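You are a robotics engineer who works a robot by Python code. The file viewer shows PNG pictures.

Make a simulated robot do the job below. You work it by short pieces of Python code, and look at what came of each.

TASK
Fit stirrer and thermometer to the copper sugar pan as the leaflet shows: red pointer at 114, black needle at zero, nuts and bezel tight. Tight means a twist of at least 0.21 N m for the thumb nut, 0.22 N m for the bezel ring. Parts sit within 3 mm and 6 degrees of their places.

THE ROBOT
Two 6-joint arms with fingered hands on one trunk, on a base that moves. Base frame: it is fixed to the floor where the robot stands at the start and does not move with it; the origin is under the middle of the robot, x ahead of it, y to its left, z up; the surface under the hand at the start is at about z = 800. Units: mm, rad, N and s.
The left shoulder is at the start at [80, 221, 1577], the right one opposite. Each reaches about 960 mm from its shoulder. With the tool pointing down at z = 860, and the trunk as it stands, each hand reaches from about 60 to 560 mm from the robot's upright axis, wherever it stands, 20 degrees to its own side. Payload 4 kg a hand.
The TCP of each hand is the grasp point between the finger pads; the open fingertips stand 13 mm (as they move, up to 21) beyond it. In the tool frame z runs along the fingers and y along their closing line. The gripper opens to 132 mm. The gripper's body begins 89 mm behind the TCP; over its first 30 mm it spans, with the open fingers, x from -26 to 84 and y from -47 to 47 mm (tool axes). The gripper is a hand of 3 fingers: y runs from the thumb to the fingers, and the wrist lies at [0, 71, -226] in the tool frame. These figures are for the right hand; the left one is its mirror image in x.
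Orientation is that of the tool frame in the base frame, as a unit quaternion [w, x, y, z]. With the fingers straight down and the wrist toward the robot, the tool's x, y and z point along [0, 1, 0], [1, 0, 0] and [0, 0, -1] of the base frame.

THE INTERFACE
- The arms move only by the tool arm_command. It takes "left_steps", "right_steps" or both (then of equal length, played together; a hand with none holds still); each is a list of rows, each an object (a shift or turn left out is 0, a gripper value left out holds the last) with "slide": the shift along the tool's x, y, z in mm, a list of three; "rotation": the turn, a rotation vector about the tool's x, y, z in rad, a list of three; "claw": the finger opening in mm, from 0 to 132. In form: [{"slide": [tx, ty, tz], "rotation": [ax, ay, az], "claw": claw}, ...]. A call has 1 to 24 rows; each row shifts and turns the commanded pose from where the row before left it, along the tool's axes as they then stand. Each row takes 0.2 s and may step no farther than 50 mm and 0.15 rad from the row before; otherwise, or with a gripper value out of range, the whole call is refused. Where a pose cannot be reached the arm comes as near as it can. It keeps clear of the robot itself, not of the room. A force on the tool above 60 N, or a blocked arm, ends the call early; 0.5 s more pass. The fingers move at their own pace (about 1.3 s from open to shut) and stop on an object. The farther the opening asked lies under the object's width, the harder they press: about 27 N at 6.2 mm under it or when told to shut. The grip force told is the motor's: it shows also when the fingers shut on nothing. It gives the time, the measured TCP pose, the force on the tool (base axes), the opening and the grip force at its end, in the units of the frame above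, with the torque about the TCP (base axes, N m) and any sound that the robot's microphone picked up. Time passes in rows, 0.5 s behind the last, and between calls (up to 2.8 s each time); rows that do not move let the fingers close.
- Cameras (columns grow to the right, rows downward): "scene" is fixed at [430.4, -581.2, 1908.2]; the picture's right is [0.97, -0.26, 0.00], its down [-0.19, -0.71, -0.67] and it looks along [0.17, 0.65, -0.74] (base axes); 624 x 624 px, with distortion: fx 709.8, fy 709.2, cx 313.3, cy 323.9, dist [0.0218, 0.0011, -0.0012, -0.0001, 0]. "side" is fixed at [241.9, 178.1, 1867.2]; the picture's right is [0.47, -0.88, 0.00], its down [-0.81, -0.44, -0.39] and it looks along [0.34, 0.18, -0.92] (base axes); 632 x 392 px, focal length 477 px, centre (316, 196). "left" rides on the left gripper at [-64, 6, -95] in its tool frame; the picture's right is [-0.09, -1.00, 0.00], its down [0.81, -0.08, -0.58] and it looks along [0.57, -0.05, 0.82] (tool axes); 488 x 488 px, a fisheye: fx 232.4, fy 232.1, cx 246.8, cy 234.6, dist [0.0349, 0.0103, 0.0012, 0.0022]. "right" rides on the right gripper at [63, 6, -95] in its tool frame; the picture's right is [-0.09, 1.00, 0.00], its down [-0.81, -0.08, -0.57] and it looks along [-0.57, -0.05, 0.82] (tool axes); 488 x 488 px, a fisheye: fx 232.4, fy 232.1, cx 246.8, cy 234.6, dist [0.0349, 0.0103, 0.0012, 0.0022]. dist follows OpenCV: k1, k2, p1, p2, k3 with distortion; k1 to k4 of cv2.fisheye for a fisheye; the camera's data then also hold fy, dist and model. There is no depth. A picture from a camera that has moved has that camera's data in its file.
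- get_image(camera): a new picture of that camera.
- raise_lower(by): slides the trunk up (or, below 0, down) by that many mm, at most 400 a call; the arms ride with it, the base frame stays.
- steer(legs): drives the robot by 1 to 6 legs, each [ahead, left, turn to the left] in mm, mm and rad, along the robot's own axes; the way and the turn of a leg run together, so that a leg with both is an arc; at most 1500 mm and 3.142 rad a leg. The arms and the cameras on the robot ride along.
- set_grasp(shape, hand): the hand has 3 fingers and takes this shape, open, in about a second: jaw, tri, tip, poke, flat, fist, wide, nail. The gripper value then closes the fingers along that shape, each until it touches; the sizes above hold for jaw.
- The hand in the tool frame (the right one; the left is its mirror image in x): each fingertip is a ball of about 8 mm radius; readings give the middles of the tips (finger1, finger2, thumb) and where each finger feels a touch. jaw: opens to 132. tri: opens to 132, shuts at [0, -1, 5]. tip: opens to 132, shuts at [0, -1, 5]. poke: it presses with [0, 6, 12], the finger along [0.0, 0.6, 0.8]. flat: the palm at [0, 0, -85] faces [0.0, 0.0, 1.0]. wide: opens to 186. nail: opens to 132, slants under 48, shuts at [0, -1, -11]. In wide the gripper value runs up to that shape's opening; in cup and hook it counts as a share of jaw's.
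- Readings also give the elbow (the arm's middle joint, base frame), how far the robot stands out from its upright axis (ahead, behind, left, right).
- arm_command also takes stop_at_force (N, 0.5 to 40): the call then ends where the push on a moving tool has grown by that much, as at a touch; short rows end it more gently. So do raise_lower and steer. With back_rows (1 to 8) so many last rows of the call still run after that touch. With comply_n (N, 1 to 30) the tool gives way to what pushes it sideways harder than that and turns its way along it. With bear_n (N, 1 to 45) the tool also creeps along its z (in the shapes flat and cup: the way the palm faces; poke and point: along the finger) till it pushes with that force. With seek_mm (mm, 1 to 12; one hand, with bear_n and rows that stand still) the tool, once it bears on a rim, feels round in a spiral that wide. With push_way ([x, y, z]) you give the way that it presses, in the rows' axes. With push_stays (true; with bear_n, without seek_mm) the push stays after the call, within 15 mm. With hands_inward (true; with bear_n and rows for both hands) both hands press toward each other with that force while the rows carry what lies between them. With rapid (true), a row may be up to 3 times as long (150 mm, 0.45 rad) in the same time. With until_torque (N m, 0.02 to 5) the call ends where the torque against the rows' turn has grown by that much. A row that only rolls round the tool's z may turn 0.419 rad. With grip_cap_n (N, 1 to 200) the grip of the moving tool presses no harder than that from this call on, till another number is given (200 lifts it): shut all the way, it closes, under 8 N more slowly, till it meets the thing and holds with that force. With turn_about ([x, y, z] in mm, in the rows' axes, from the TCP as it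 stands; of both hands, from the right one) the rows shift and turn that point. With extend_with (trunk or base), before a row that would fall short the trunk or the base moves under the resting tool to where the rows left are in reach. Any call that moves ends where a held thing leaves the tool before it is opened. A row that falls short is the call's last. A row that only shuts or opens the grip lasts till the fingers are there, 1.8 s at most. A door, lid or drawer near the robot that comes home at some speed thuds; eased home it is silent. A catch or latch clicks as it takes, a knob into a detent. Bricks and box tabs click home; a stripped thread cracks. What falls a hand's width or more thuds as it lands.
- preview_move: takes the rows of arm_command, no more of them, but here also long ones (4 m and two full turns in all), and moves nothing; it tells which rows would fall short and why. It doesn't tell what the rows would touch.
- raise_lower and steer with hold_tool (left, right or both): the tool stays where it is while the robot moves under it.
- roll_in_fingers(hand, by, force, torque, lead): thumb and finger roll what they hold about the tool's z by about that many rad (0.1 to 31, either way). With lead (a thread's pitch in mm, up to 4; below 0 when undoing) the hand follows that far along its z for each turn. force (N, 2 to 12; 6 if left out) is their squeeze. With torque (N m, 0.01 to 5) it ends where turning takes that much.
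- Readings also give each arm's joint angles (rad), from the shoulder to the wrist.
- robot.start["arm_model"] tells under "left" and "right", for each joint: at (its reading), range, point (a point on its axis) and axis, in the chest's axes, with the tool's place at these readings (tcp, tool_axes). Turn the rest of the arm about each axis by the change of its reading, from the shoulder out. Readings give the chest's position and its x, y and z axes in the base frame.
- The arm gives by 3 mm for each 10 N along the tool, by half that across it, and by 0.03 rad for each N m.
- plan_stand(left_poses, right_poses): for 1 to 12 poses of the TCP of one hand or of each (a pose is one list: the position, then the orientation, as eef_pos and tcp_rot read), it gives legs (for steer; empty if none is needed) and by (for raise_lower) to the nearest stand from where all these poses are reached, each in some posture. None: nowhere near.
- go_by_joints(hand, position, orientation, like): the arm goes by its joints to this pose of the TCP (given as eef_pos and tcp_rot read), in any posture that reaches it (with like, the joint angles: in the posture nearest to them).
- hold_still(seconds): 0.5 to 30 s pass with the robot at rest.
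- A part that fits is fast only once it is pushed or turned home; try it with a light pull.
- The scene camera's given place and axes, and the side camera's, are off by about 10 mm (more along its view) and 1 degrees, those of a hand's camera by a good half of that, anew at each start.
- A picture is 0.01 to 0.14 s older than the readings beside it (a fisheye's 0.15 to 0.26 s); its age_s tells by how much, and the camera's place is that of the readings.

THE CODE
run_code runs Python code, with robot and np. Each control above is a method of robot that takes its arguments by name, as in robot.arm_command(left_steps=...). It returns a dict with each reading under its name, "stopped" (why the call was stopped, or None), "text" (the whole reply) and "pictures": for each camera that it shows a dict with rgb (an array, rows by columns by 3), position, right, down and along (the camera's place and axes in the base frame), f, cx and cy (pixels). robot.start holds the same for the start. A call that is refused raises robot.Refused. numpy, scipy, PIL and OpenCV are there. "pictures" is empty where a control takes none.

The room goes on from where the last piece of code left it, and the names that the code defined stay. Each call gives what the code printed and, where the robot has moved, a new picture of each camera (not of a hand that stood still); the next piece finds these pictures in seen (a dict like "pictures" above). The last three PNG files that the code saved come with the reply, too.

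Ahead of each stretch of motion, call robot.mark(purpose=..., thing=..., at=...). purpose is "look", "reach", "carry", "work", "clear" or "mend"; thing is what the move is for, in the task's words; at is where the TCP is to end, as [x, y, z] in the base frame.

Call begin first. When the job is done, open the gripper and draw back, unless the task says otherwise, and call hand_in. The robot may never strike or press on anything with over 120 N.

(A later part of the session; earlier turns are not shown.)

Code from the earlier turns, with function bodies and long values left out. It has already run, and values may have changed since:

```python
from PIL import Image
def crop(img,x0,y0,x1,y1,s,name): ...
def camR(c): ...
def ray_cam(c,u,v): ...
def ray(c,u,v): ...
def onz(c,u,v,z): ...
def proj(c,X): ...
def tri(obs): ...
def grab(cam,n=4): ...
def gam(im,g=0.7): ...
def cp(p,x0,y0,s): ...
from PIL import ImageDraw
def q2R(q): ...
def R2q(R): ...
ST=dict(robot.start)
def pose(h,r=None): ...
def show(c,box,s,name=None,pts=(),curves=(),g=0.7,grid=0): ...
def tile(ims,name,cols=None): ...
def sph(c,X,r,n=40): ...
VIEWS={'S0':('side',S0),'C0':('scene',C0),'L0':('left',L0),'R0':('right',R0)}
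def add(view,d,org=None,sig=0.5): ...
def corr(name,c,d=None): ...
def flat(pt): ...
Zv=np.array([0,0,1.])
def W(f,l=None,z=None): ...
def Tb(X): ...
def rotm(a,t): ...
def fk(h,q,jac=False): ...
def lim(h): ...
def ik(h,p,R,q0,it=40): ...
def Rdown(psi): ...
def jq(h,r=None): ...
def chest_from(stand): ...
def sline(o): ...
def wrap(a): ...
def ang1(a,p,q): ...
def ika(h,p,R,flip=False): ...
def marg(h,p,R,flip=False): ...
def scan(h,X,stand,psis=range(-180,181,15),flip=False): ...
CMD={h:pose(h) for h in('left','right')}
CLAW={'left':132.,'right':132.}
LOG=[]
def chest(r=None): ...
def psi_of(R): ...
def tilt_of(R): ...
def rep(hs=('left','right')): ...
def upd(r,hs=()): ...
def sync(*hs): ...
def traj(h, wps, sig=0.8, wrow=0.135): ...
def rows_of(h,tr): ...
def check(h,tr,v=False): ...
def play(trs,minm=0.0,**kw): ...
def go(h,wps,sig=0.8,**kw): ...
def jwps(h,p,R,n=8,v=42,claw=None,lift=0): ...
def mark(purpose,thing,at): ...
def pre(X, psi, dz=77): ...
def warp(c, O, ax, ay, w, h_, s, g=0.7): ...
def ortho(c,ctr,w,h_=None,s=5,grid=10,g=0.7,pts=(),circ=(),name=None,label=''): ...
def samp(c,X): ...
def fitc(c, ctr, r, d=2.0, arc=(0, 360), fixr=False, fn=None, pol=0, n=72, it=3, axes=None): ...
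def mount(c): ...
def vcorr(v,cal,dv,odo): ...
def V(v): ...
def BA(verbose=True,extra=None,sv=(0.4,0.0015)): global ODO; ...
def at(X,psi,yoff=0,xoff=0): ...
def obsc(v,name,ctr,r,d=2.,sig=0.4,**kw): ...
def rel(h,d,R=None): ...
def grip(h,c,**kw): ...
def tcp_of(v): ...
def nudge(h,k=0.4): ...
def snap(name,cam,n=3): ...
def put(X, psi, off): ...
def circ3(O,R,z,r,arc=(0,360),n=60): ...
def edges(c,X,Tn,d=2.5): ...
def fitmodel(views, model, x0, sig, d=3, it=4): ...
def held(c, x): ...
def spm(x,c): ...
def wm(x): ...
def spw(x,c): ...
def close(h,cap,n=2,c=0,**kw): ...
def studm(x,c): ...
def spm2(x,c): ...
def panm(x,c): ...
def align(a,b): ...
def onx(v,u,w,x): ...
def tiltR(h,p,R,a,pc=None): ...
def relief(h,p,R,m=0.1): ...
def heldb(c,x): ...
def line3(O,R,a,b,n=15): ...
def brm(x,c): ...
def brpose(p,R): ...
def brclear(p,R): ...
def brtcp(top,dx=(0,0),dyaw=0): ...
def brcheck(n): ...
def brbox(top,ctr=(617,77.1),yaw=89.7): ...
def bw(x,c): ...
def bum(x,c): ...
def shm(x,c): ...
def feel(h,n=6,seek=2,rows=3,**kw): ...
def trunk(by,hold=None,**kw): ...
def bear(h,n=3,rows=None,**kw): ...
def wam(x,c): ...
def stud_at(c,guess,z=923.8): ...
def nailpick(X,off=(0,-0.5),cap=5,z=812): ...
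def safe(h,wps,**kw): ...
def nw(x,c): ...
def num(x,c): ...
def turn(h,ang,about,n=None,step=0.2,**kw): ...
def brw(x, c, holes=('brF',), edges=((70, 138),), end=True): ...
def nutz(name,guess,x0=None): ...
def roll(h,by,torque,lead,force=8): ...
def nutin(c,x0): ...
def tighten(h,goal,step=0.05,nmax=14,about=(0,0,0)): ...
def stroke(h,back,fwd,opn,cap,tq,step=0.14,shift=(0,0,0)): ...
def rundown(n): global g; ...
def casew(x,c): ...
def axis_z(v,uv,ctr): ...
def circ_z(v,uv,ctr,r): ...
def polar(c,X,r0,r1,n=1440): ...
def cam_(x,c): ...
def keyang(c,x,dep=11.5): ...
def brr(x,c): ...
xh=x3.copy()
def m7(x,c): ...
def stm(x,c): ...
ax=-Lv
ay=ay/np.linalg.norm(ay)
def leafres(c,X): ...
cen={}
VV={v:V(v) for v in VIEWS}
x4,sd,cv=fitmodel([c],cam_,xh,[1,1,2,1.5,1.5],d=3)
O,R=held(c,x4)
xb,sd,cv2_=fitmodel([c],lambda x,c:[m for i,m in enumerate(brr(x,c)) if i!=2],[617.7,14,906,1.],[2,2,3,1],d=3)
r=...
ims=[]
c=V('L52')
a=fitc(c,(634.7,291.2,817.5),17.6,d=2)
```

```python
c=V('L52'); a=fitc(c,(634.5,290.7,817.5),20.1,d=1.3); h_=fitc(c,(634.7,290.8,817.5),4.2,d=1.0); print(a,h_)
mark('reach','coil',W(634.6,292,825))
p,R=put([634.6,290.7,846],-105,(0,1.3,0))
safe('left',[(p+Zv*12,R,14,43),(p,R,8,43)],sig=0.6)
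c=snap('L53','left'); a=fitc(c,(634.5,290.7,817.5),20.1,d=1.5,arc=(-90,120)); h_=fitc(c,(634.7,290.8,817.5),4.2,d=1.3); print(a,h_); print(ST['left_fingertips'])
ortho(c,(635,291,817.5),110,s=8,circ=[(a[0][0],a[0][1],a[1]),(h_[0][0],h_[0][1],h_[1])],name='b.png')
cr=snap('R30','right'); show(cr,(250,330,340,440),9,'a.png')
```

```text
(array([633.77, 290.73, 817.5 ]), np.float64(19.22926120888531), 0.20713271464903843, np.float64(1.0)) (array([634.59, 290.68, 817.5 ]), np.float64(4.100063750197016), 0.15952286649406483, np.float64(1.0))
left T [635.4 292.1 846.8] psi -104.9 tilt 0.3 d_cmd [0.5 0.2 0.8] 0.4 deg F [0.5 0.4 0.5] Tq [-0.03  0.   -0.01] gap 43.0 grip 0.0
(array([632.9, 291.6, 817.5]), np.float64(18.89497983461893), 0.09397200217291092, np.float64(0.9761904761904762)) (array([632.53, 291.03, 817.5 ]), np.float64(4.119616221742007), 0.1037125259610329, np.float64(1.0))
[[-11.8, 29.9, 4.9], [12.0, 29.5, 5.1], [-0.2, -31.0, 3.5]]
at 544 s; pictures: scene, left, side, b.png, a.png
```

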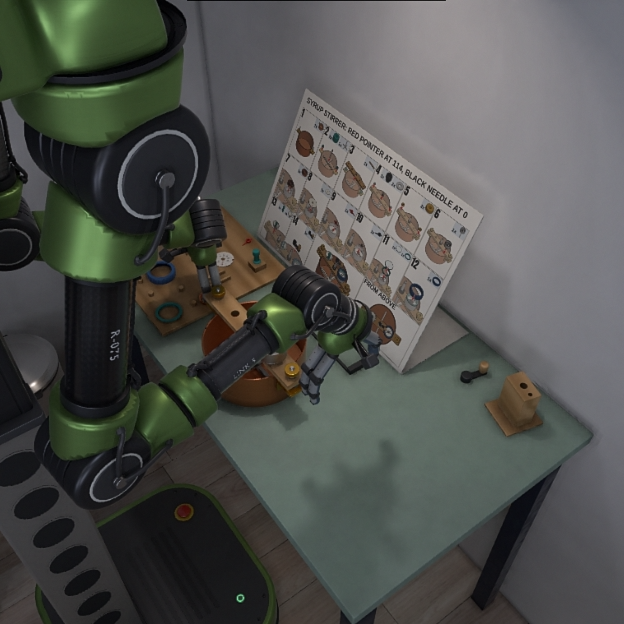

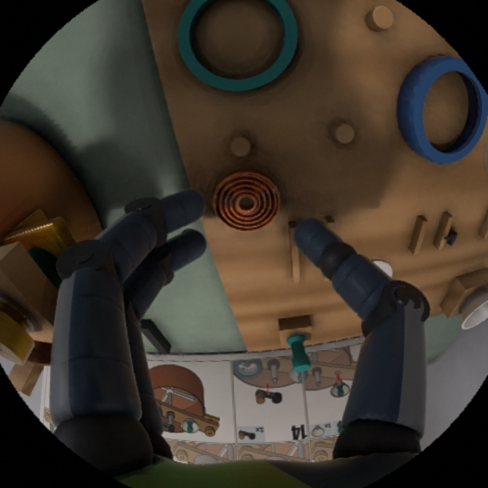

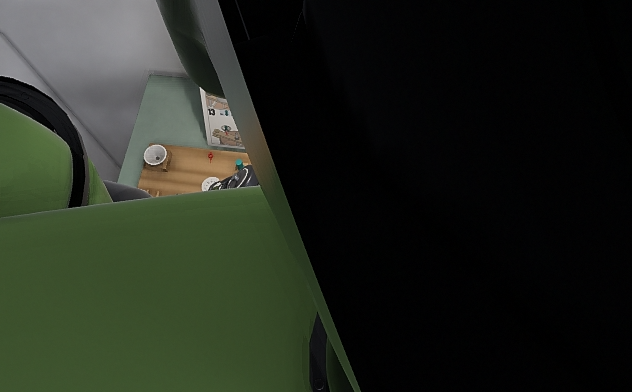

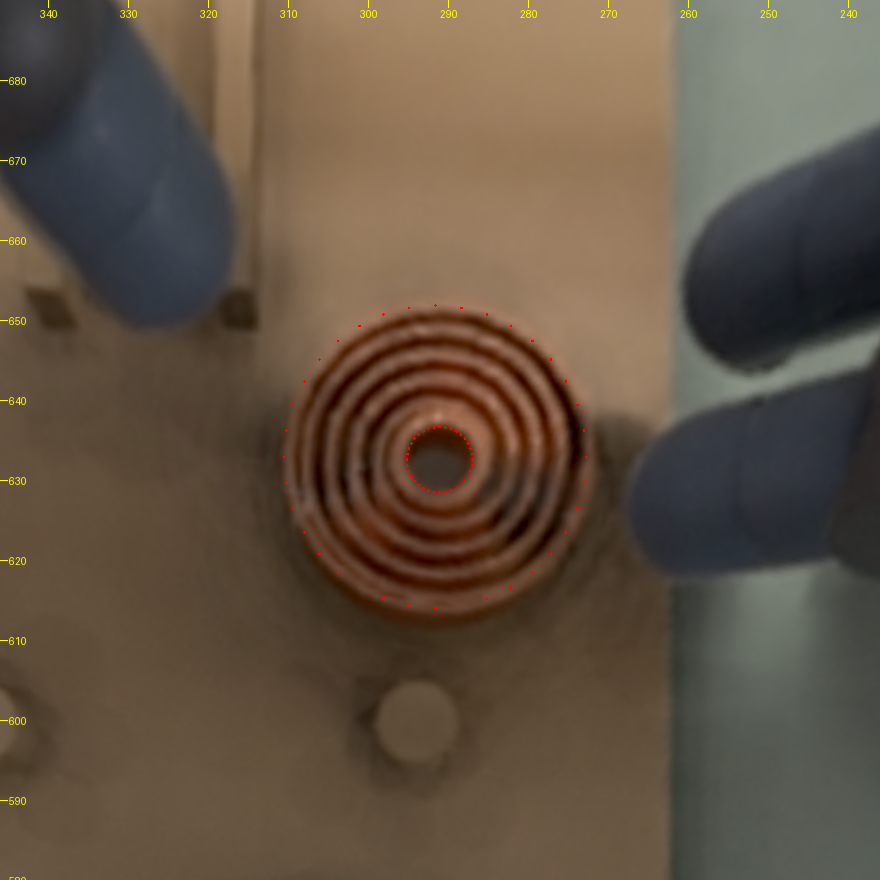

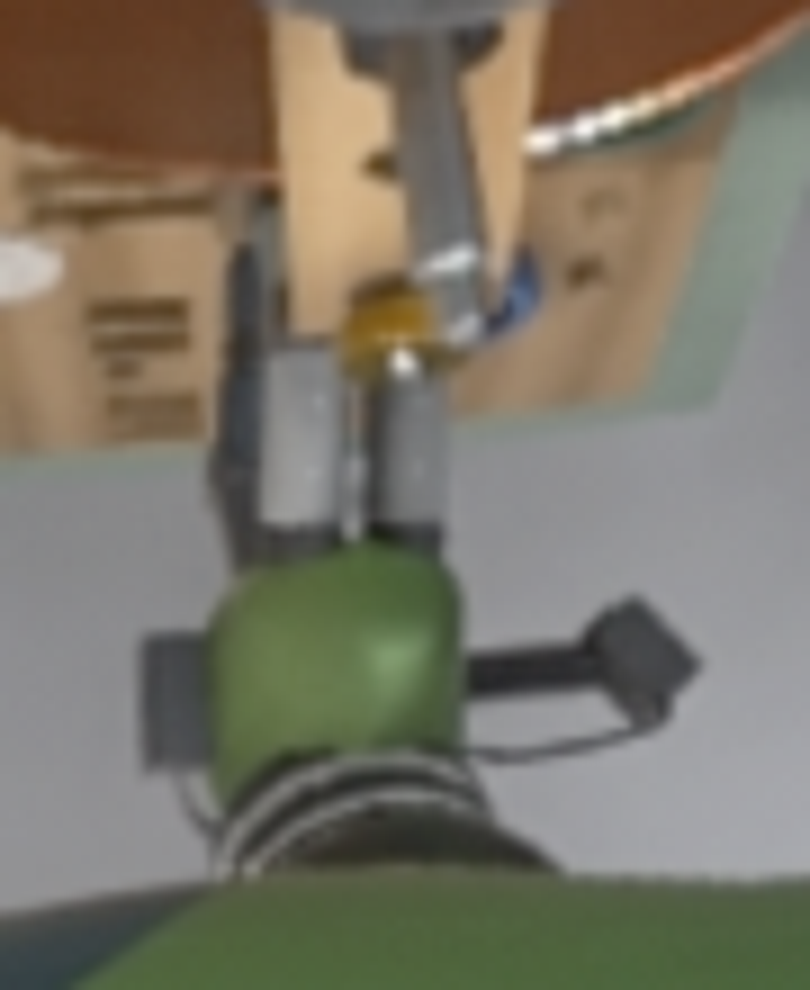

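```python
p,R=put([632.5,291.1,824.5],-105,(0,1.2,0))
r=go('left',[(p+Zv*10,R,6),(p,R,4)],sig=0.45,stop_at_force=3)
if not r['stopped']: close('left',6)
c=snap('L54','left'); show(c,(120,120,380,330),4,'a.png')
```

```text
left T [633.6 293.  825.2] psi -105.0 tilt 0.5 d_cmd [0.8 0.7 0.7] 0.5 deg F [-0.5  0.6  0.1] Tq [0.01 0.04 0.02] gap 43.0 grip 0.0
left T [633.4 293.2 825.5] psi -105.0 tilt 0.5 d_cmd [0.6 0.9 1. ] 0.5 deg F [0.3 0.1 1.9] Tq [ 0.02 -0.04  0.  ] gap 30.3 grip 4.0
[[-12.2, 21.8, 5.5], [11.4, 21.3, 5.0], [-0.4, -24.2, 4.4]] [[-8.2, 17.1, 8.1], [9.1, 18.4, 8.0], [-0.1, -17.9, 8.7]]
at 547 s; pictures: scene, left, side, a.png
```

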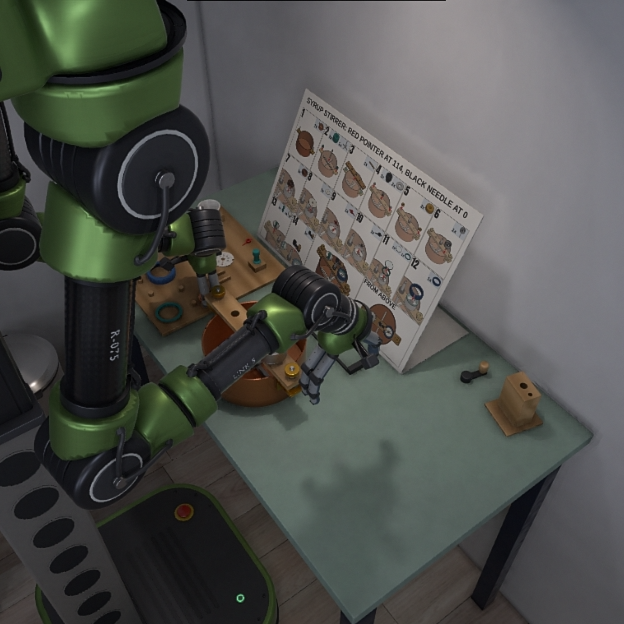

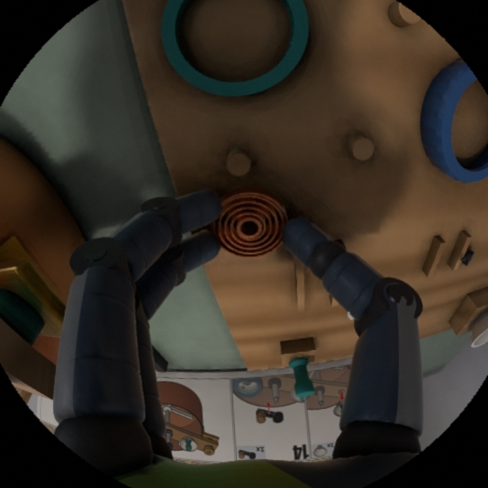

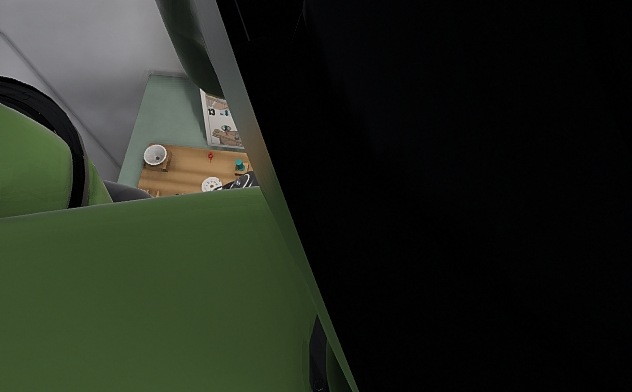

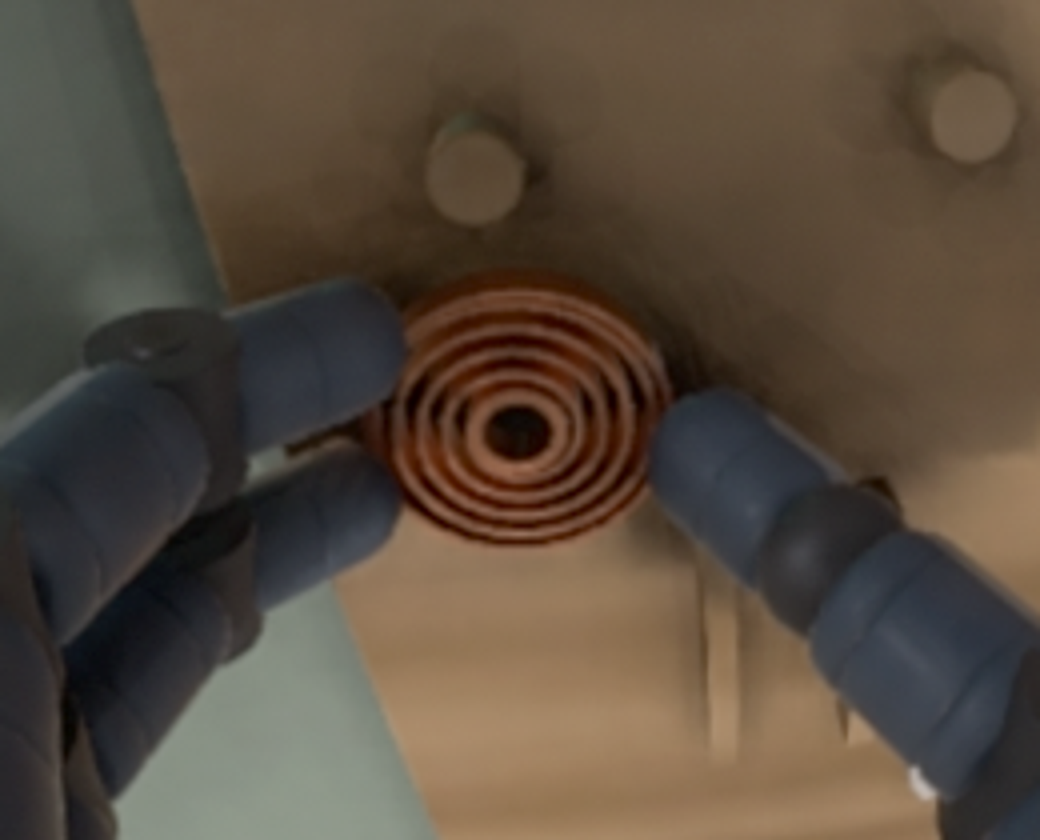

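```python
def coilm(x,c):
    O,R=held(c,x); return [circ3(O,R,0,4.15,n=24),circ3(O,R,0,19.4,(-45,45),n=60),circ3(O,R,x[5],19.4,(140,220),n=60)]
c=V('L54'); xc,sd,cv=fitmodel([c],coilm,[0,1.2,7.5,0,0,8],[1.5,1.5,1.5,1,1,1],d=2.5); print(xc,sd)
im0=show(c,(190,170,310,280),7,curves=cv[0])
mark('carry','coil',W(617,14,940))
go('left',[(*rel('left',(0,0,16)),6)],sig=0.5); print(ST['left_fingertips'],ST.get('left_touch'))
c=snap('L55','left'); xc2,sd,cv=fitmodel([c],coilm,xc,[1.5,1.5,1.5,3,3,.1],d=2.5); print(xc2,sd)
tile([im0,show(c,(190,170,310,280),7,curves=cv[0])],'a.png')
```

```text
[ 1.89 -0.44  9.2   0.17 -2.07  8.02] [0.49 0.1  0.74 0.7  0.66 0.47]
STOPPED: stopped in row 4 (left hand): the held thing left the tool; the commanded pose is now the measured one
left T [633.2 292.8 833. ] psi -105.0 tilt 0.5 d_cmd [0. 0. 0.] 0.0 deg F [-0.  -0.3  0.5] Tq [-0.03  0.01  0.06] gap 14.1 grip 0.0
[[-12.0, 16.1, 4.6], [11.9, 14.2, 4.5], [0.4, -14.7, 4.3]] [[-8.2, 17.1, 8.1], [9.1, 18.4, 8.0], [-0.1, -17.9, 8.7]]
[ 2.4  -1.49  8.36  0.72 -1.57  8.02] [0.29 0.13 0.53 1.43 1.24 0.1 ]
at 548 s; pictures: scene, left, side, a.png
```

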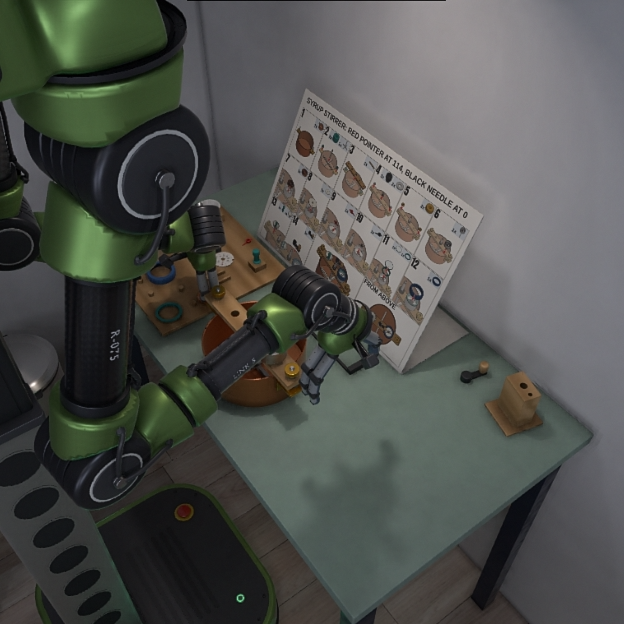

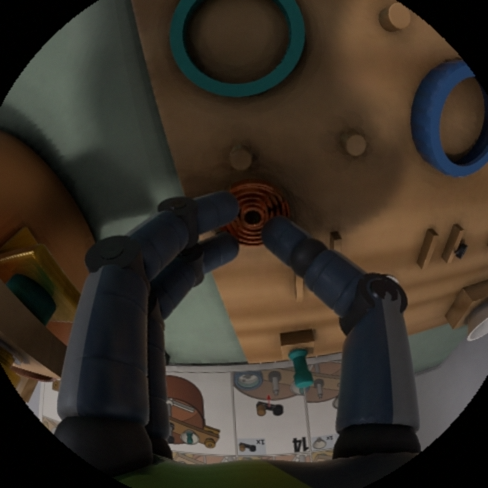

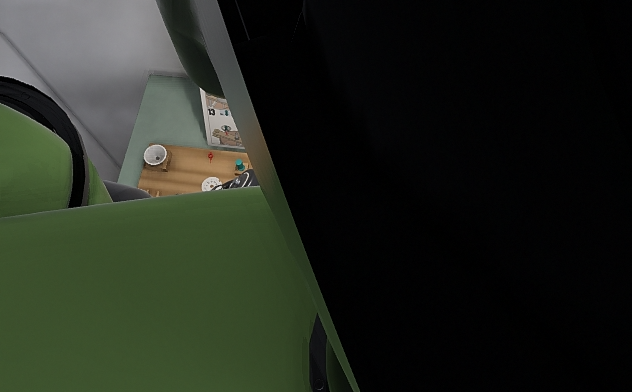

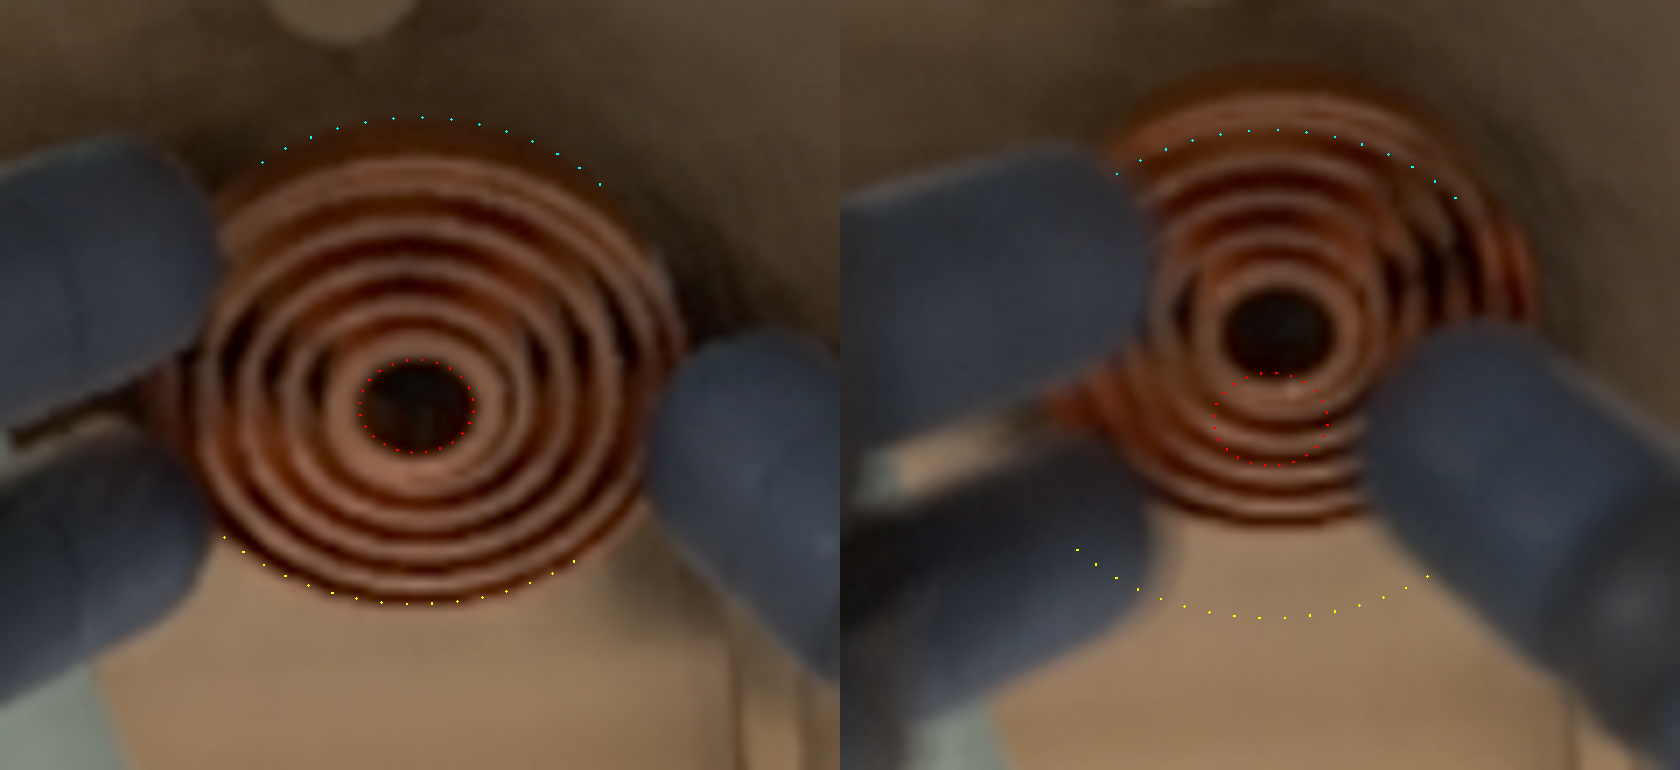

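```python
L=[(v,c['tips'].round(1).tolist(),Tb(c['tool'][0]).round(1)) for v,(cam,c) in VIEWS.items() if cam=='left' and 'tips' in c and c['tips'][0][2]<-3]
for l in L: print(l)
ims=[]
for v in [L[0][0],L[1][0],L[2][0],'L55']:
    c=V(v); p,R=c['tool']; ims.append(show(c,(130,170,370,330),4,curves=[sph(c,p+R@t,8) for t in c['tips']],g=0.55))
tile(ims,'a.png',2)
for g in LOG:
    if g.get('left_shape')=='nail' and g.get('left_touch'): print(g['clock'],g['left_finger_gap'],g['left_grip_force'],g['left_eef_pos'][2],g['left_fingertips'],g['left_touch'])
```

```text
('L21', [[-11.9, 23.6, -12.8], [12.1, 24.0, -11.2], [0.0, -26.3, -12.8]], array([807.3, 355. , 841.1]))
('L22', [[-11.8, 25.1, -11.1], [12.6, 24.9, -11.2], [0.0, -26.3, -12.8]], array([805.8, 355.7, 837.8]))
('L23', [[-11.8, 25.1, -11.1], [12.6, 24.9, -11.2], [0.0, -26.3, -12.8]], array([806.1, 355.4, 809. ]))
('L24', [[-12.0, 12.5, -10.1], [12.3, 12.1, -11.4], [0.2, -14.3, -11.6]], array([806.1, 355.4, 808.6]))
('L25', [[-12.0, 12.5, -10.1], [12.3, 12.1, -11.4], [0.2, -14.3, -11.6]], array([806.1, 355.4, 832.6]))
('L26', [[-12.2, 12.0, -10.0], [12.3, 12.1, -11.4], [0.2, -14.3, -11.6]], array([625.4, 193.6, 934.2]))
('L27', [[-12.2, 12.0, -10.0], [11.6, 11.3, -9.6], [0.2, -14.3, -11.6]], array([617.5, 199.8, 907.4]))
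('L28', [[-11.9, 23.8, -10.1], [11.8, 24.8, -11.0], [0.2, -25.5, -11.9]], array([617.5, 199.8, 907.4]))
('L29', [[-11.9, 23.8, -10.1], [11.8, 24.8, -11.0], [0.2, -25.5, -11.9]], array([554.8, 503.2, 828. ]))
('L30', [[-12.0, 12.3, -11.3], [12.3, 10.2, -10.7], [0.0, -15.1, -11.6]], array([619.7, -56.7, 935.1]))
('L31', [[-12.0, 12.3, -11.3], [12.3, 10.2, -10.7], [0.0, -15.1, -11.6]], array([615.8, -49.4, 907.6]))
('L32', [[-12.5, 24.8, -9.7], [12.9, 25.2, -9.3], [0.2, -25.3, -10.5]], array([615.8, -49.4, 907.6]))
115.3 33.8 0.1 844.2 [[-11.9, 23.6, -12.8], [12.1, 24.0, -11.2], [0.0, -26.3, -12.8]] [[-10.8, 46.2, -11.1], None, None]
121.3 34.1 0.0 809.0 [[-11.8, 25.1, -11.1], [12.6, 24.9, -11.2], [0.0, -26.3, -12.8]] [None, None, [-1.3, -25.3, -0.6]]
124.0 9.5 5.0 808.6 [[-12.0, 12.5, -10.1], [12.3, 12.1, -11.4], [0.2, -14.3, -11.6]] [[-7.7, 7.2, -3.0], [8.1, 6.7, -3.4], [-1.3, -12.5, -3.2]]
125.3 9.4 4.4 830.2 [[-12.0, 12.5, -10.1], [12.3, 12.1, -11.4], [0.2, -14.3, -11.6]] [[-7.2, 6.9, -2.9], [7.5, 6.8, -4.0], [-1.2, -12.2, -3.7]]
128.3 9.0 4.9 933.1 [[-12.2, 12.0, -10.0], [12.3, 12.1, -11.4], [0.2, -14.3, -11.6]] [[-7.5, 7.3, -2.7], [6.2, 5.9, -3.9], [0.0, -12.0, -2.2]]
130.4 8.6 5.4 907.7 [[-12.2, 12.0, -10.0], [11.6, 11.3, -9.6], [0.2, -14.3, -11.6]] [[-6.5, 7.6, -2.8], [6.4, 7.4, -2.9], [0.1, -12.6, -2.4]]
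139.0 9.0 4.4 808.0 [[-12.0, 11.4, -9.5], [12.3, 10.2, -10.7], [0.0, -15.1, -11.6]] [[-7.2, 7.3, -3.3], [7.0, 4.4, -2.9], [-2.2, -13.1, -2.1]]
139.9 8.6 4.8 827.6 [[-12.0, 11.4, -9.5], [12.3, 10.2, -10.7], [0.0, -15.1, -11.6]] [[-7.3, 7.1, -2.3], [7.4, 5.2, -2.6], [-2.1, -13.6, -1.5]]
145.2 8.1 4.9 935.2 [[-12.0, 12.3, -11.3], [12.3, 10.2, -10.7], [0.0, -15.1, -11.6]] [[-6.8, 7.7, -2.3], [7.2, 4.4, -3.0], [-1.4, -13.1, -1.9]]
146.9 8.1 4.9 907.0 [[-12.0, 12.3, -11.3], [12.3, 10.2, -10.7], [0.0, -15.1, -11.6]] [[-7.3, 6.9, -2.6], [7.0, 5.2, -2.3], [-2.9, -13.4, -2.1]]
at 548 s; pictures: a.png
```

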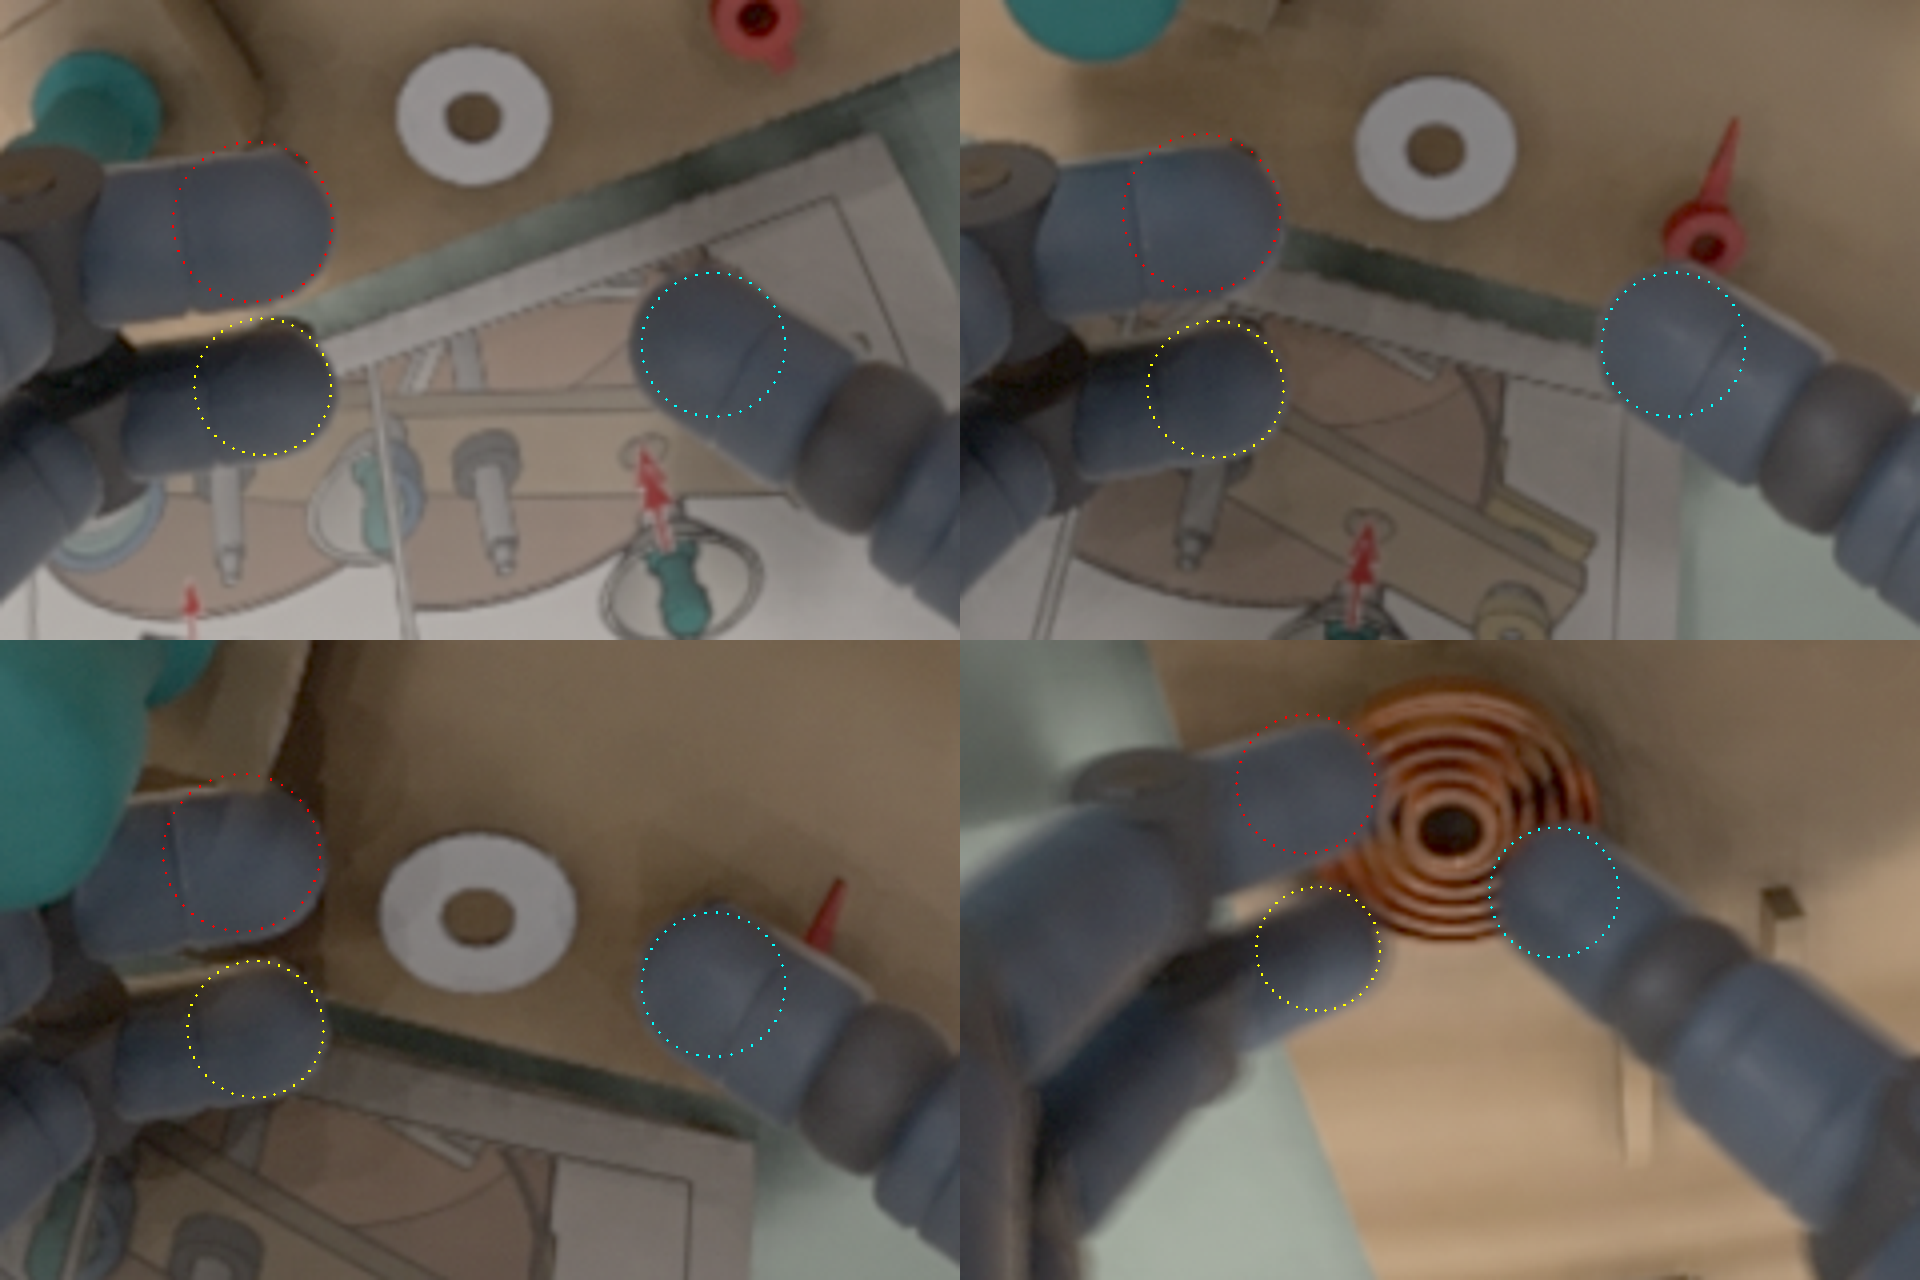

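```python
ims=[]
for v,xp in(('L22',-20),('L22',0),('L53',-20),('L53',0)):
    c=V(v); p,R=c['tool']; im=Image.fromarray(warp(c,p+R@np.array([xp,(50 if xp else -50),-35]),R[:,1],-R[:,2],90,130,5,0.5)); d=ImageDraw.Draw(im)
    y0=50 if xp else -50
    for y in range(-90,100,10):
        X=(y-y0+45)*5; d.line([X,0,X,650],fill=(255,255,0) if y%50==0 else (90,90,0)); d.text((X+2,2),str(y),fill='yellow')
    for z in range(-100,30,10):
        Y=(z+35+65)*5; d.line([0,Y,450,Y],fill=(90,90,0)); d.text((2,Y),str(z),fill='yellow')
    ims.append(im)
tile(ims,'a.png')
for g in LOG:
    for h in('left','right'):
        t=g.get(h+'_touch')
        if t and g.get(h+'_shape')!='nail' and any(x and x[2]>10 for x in t): print(h,g['clock'],g[h+'_shape'],g[h+'_finger_gap'],g[h+'_eef_pos'][2],g[h+'_fingertips'],t)
```

```text
left 29.2 tip 41.3 824.4 [[-12.7, 30.4, 5.3], [12.3, 28.2, 5.1], [0.1, -30.4, 3.9]] [[-9.8, 29.6, 13.3], None, [0.7, -32.5, 14.9]]
left 30.6 tip 24.5 825.1 [[-12.5, 17.4, 5.0], [11.3, 28.5, 5.3], [-0.3, -19.6, 3.5]] [None, [7.7, 28.5, 14.9], [-0.1, -20.3, 14.1]]
left 109.7 tip 38.9 918.3 [[-12.3, 27.6, 5.2], [12.1, 25.9, 5.3], [0.1, -27.9, 4.7]] [None, [12.5, 25.3, 13.7], None]
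left 372.3 tip 42.5 832.7 [[-12.2, 28.1, 4.7], [10.9, 28.8, 5.4], [0.2, -28.1, 3.2]] [None, None, [-4.5, -29.0, 13.6]]
at 548 s; pictures: a.png
```

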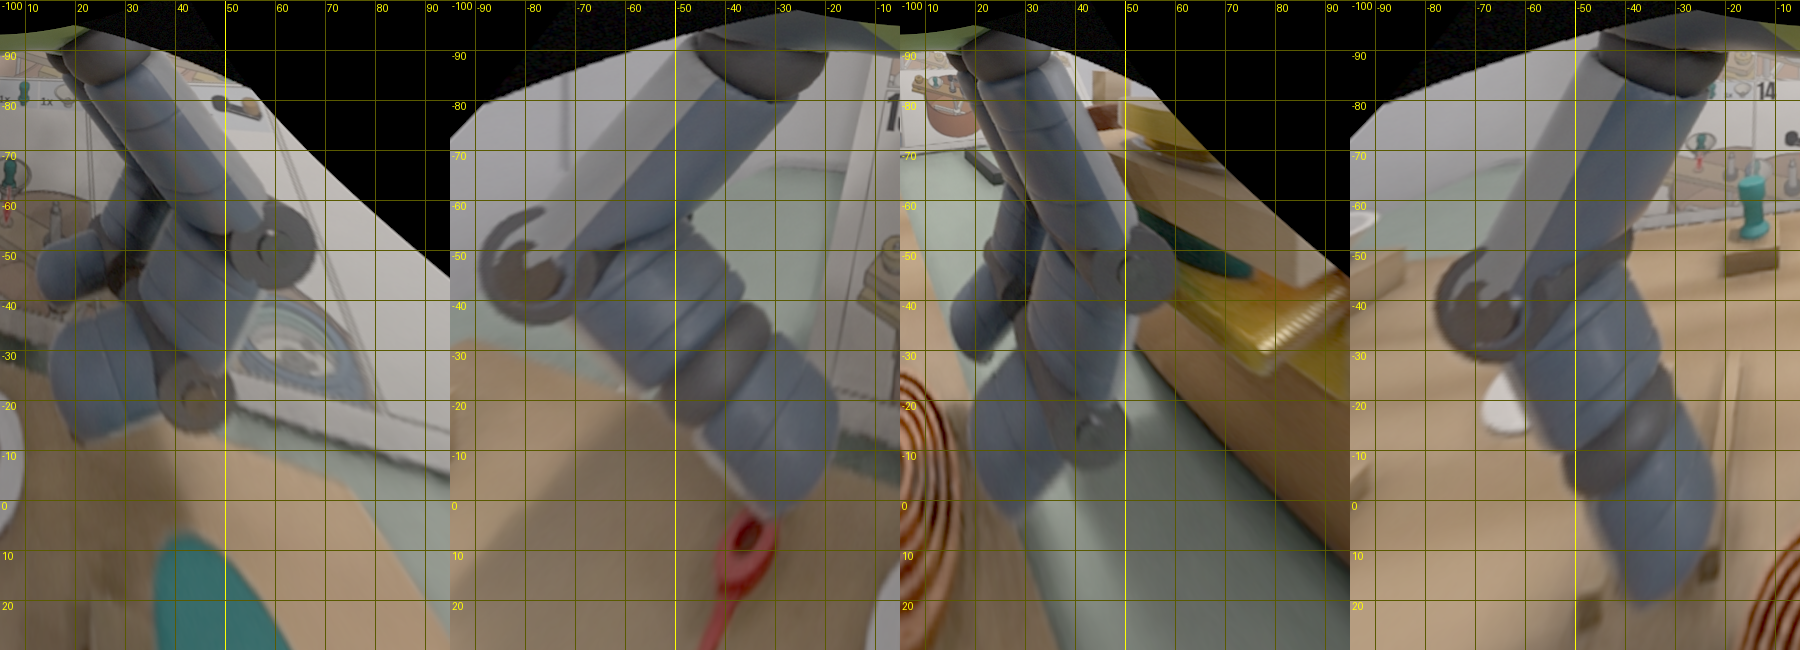

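```python
prev=None
for g in LOG:
    s=g.get('left_shape')
    if s!=prev: print(g['clock'],s,g['left_finger_gap'],g['left_fingertips'],Tb(g['left_eef_pos']).round(0))
    prev=s
c=V('L55'); h_=fitc(c,Tb(onz(c,252,217,817.5)),4.15,d=1.3); print(h_)
# thickness of the coil from two heights of the same yaw
o=[]
for v in('L53','L54'):
    cc=V(v); hh=fitc(cc,(632.5,291.2,817.5),4.15,d=1.5); print(v,hh)
c=V('L54'); ortho(c,(635,291,817.0),90,s=10,name='a.png',g=0.5)
```

```text
0.9 tip 131.8 [[-12.2, 74.1, 5.3], [12.0, 73.6, 5.4], [-0.3, -75.0, 3.3]] [448. 487. 984.]
112.3 nail 132.0 [[-11.7, 72.9, 6.3], [12.3, 72.5, 5.9], [-0.5, -75.2, 4.7]] [649. 142. 995.]
152.2 tip 129.8 [[-11.9, 71.2, 5.8], [12.4, 71.4, 5.7], [-1.0, -74.3, 4.2]] [691. 200. 974.]
(array([633.05, 294.66, 817.5 ]), np.float64(4.144392040629927), 0.11963956927908712, np.float64(1.0))
L53 (array([632.53, 291.02, 817.5 ]), np.float64(4.112745512932625), 0.10270056412531942, np.float64(1.0))
L54 (array([633.48, 292.37, 817.5 ]), np.float64(4.135015050257896), 0.12159009189142747, np.float64(1.0))
at 548 s; pictures: a.png
```

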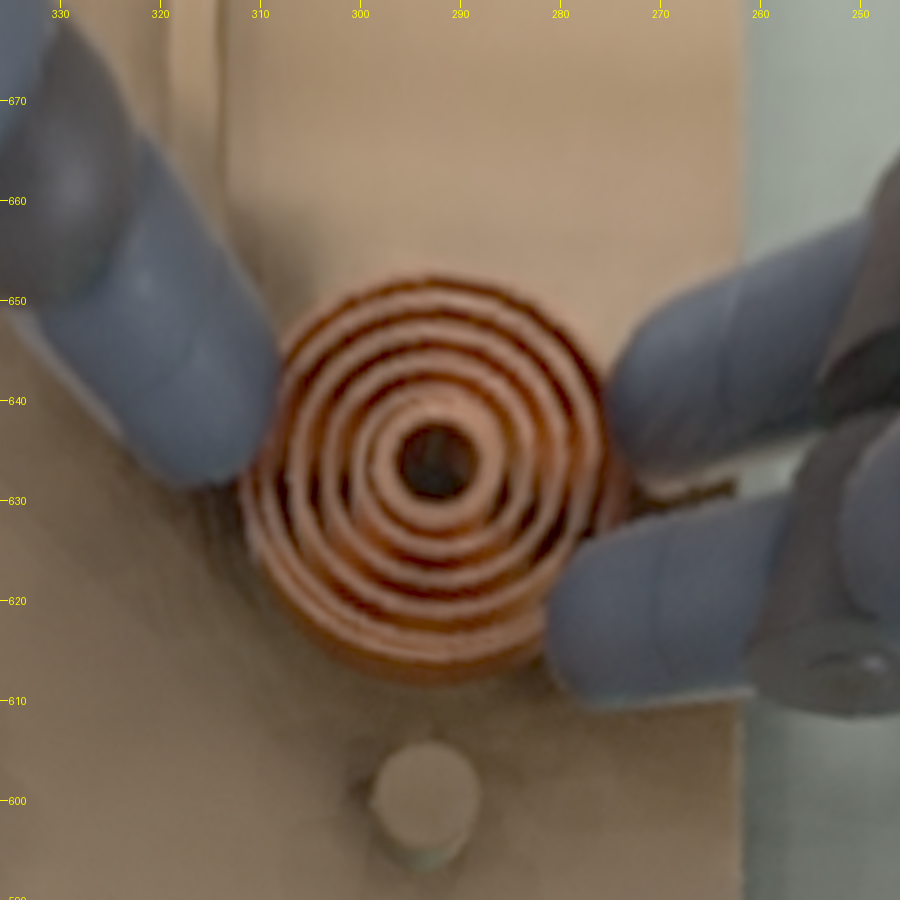

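```python
mark('mend','coil',W(633,296,812))
go('left',[(W(635,305,846),Rdown(-101),12,30),(W(636,324,848),Rdown(-98),14,44)],sig=0.5)
upd(robot.set_grasp(shape='nail',hand='left')); CLAW['left']=132
grip('left',44)
p,R=put([633,294.4,828],-98,(0,1.0,0))
go('left',[(p+Zv*8,R,12),(p,R,8)],sig=0.6)
c=snap('L56','left'); h_=fitc(c,(633,294.4,817.3),4.15,d=2); print(h_,ST['left_fingertips'])
ortho(c,(635,294,817.0),120,s=8,name='a.png',g=0.5,circ=[(h_[0][0],h_[0][1],19.4)])
```

```text
left T [636.9 325.1 848.8] psi -98.1 tilt 0.3 d_cmd [0.9 1.1 0.8] 0.4 deg F [-0.2 -0.  -0.8] Tq [0.   0.01 0.  ] gap 43.5 grip 0.0
left T [637.  325.1 848.7] psi -98.1 tilt 0.4 d_cmd [1.  1.1 0.7] 0.4 deg F [-1.  -0.1 -0.2] Tq [ 0.03 -0.    0.01] gap 44.3 grip 0.1
[[-11.6, 29.0, -11.1], [12.0, 29.6, -10.9], [-0.7, -30.9, -12.2]]
left T [634.3 295.7 830.1] psi -98.1 tilt 0.3 d_cmd [1.1 0.3 2.1] 0.4 deg F [-0.1  0.7  1.2] Tq [-0.23 -0.05 -0.02] gap 44.2 grip 0.0
(array([632.51, 294.56, 817.3 ]), np.float64(5.897406895893182), 0.3737408485754682, np.float64(1.0)) [[-11.3, 29.6, -10.5], [11.7, 30.0, -10.1], [-0.7, -30.9, -12.2]]
at 554 s; pictures: scene, left, side, a.png
```

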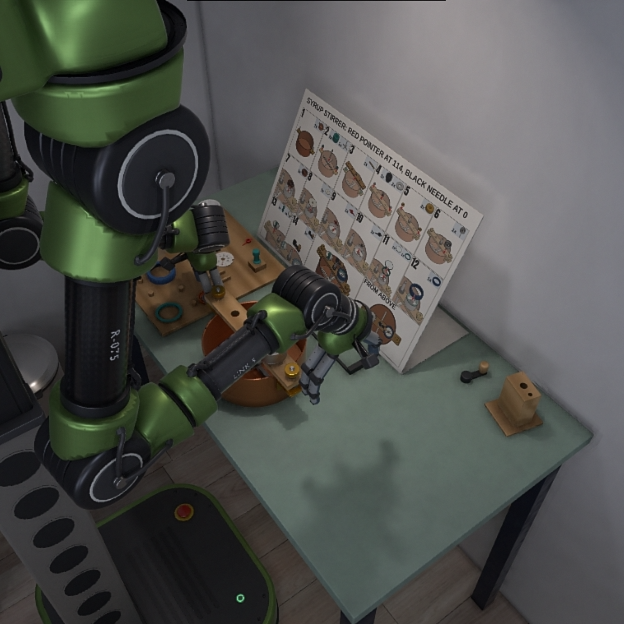

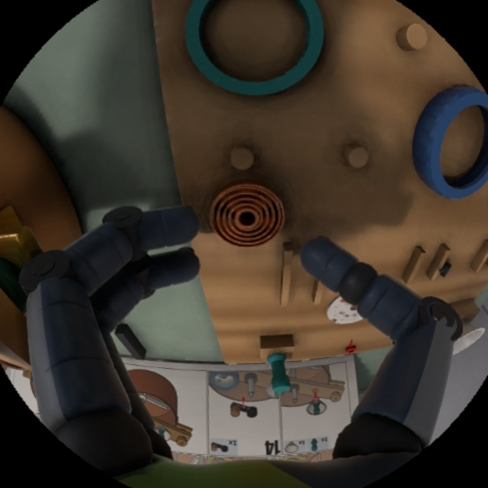

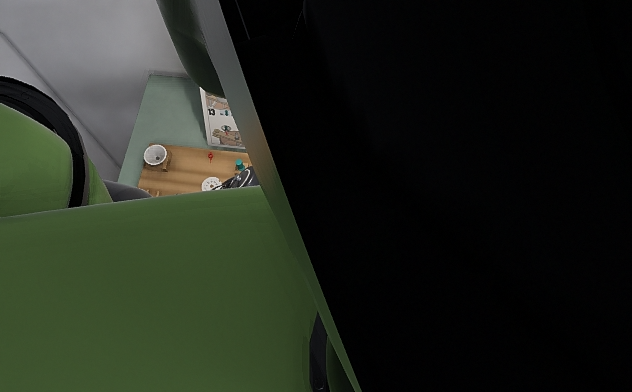

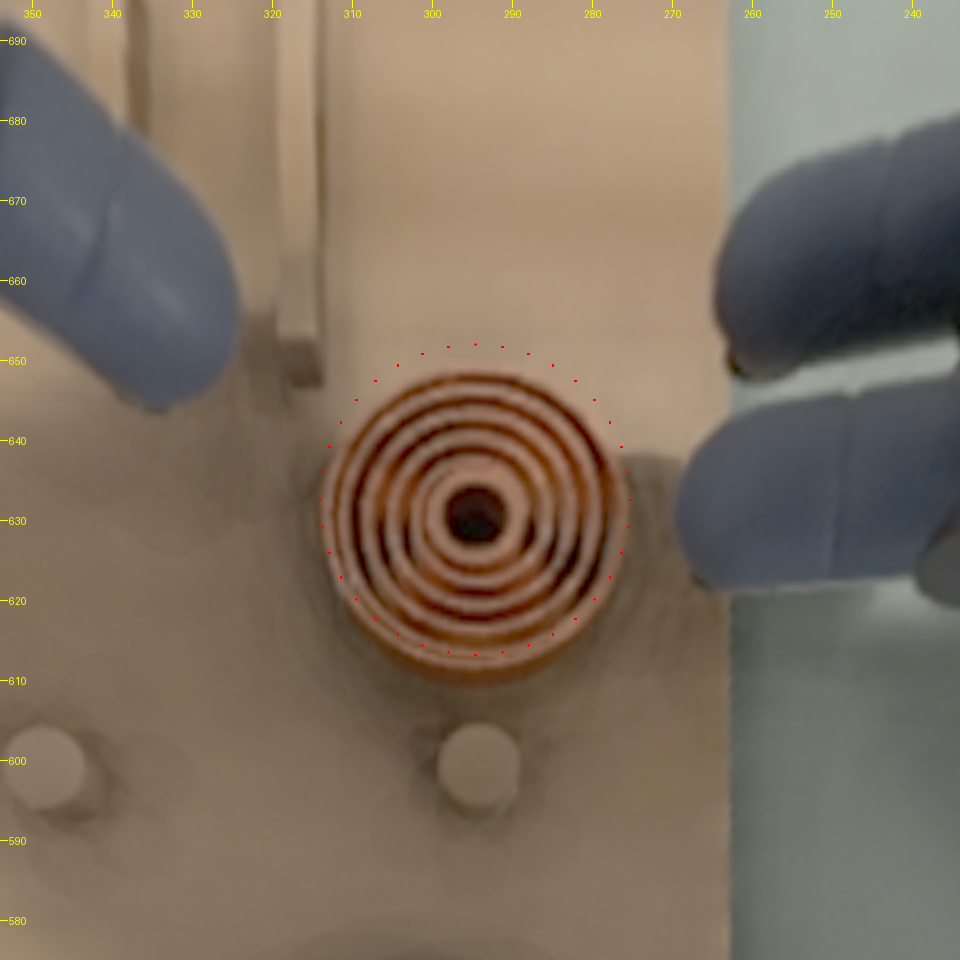

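```python
print(LOG[-1]['text'])
c=V('L56'); show(c,(0,180,130,400),5,'a.png',g=0.45,grid=20)
cr=snap('R31','right'); show(cr,(250,330,340,440),9,'b.png')
```

```text
clock: 554.1
left_eef_pos: [477.3, 511.8, 830.1]
left_tcp_rot: [0.0, 0.993, 0.121, 0.003]
left_wrist_force: [-0.3, 0.6, 1.2]
left_wrist_torque: [-0.2, -0.13, -0.02]
left_finger_gap: 44.2
left_grip_force: 0.0
left_shape: nail
left_fingertips: [[-11.3, 29.6, -10.5], [11.7, 30.0, -10.1], [-0.7, -30.9, -12.2]]
left_touch: [-, [12.1, 72.1, -46.5], -]
left_joint angles: [-0.129, -0.241, 0.0, 1.543, -0.717, -1.36, -1.396]
left_elbow: [181.0, 365.4, 1184.9]
right_eef_pos: [658.2, 103.8, 984.8]
right_tcp_rot: [-0.001, 0.818, -0.576, 0.001]
right_wrist_force: [0.3, 0.4, 0.0]
right_wrist_torque: [0.0, 0.0, 0.01]
right_finger_gap: 110.0
right_grip_force: 0.0
right_shape: jaw
right_fingertips: [[12.2, 63.1, 5.4], [-12.6, 63.0, 4.8], [0.4, -64.3, 4.7]]
right_joint angles: [-0.15, -0.421, 0.0, 2.135, -0.136, -1.023, -2.932]
right_elbow: [289.8, -92.3, 1201.3]
left joints allow a turn about the tool's z of: [1.222, -4.887]
trunk travel left (down, up): [-810.0, 30.0]
robot x, y, heading: [240.6, 142.5, 0.369]
stands out: [453.0, 290.0, 339.0, 302.0]
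chest position: [240.8, 143.1, 1557.4]
chest axes: [[0.9305, 0.3664, -0.0008], [-0.3664, 0.9305, -0.0001], [0.0007, 0.0004, 1.0]]
at 554 s; pictures: a.png, b.png
```

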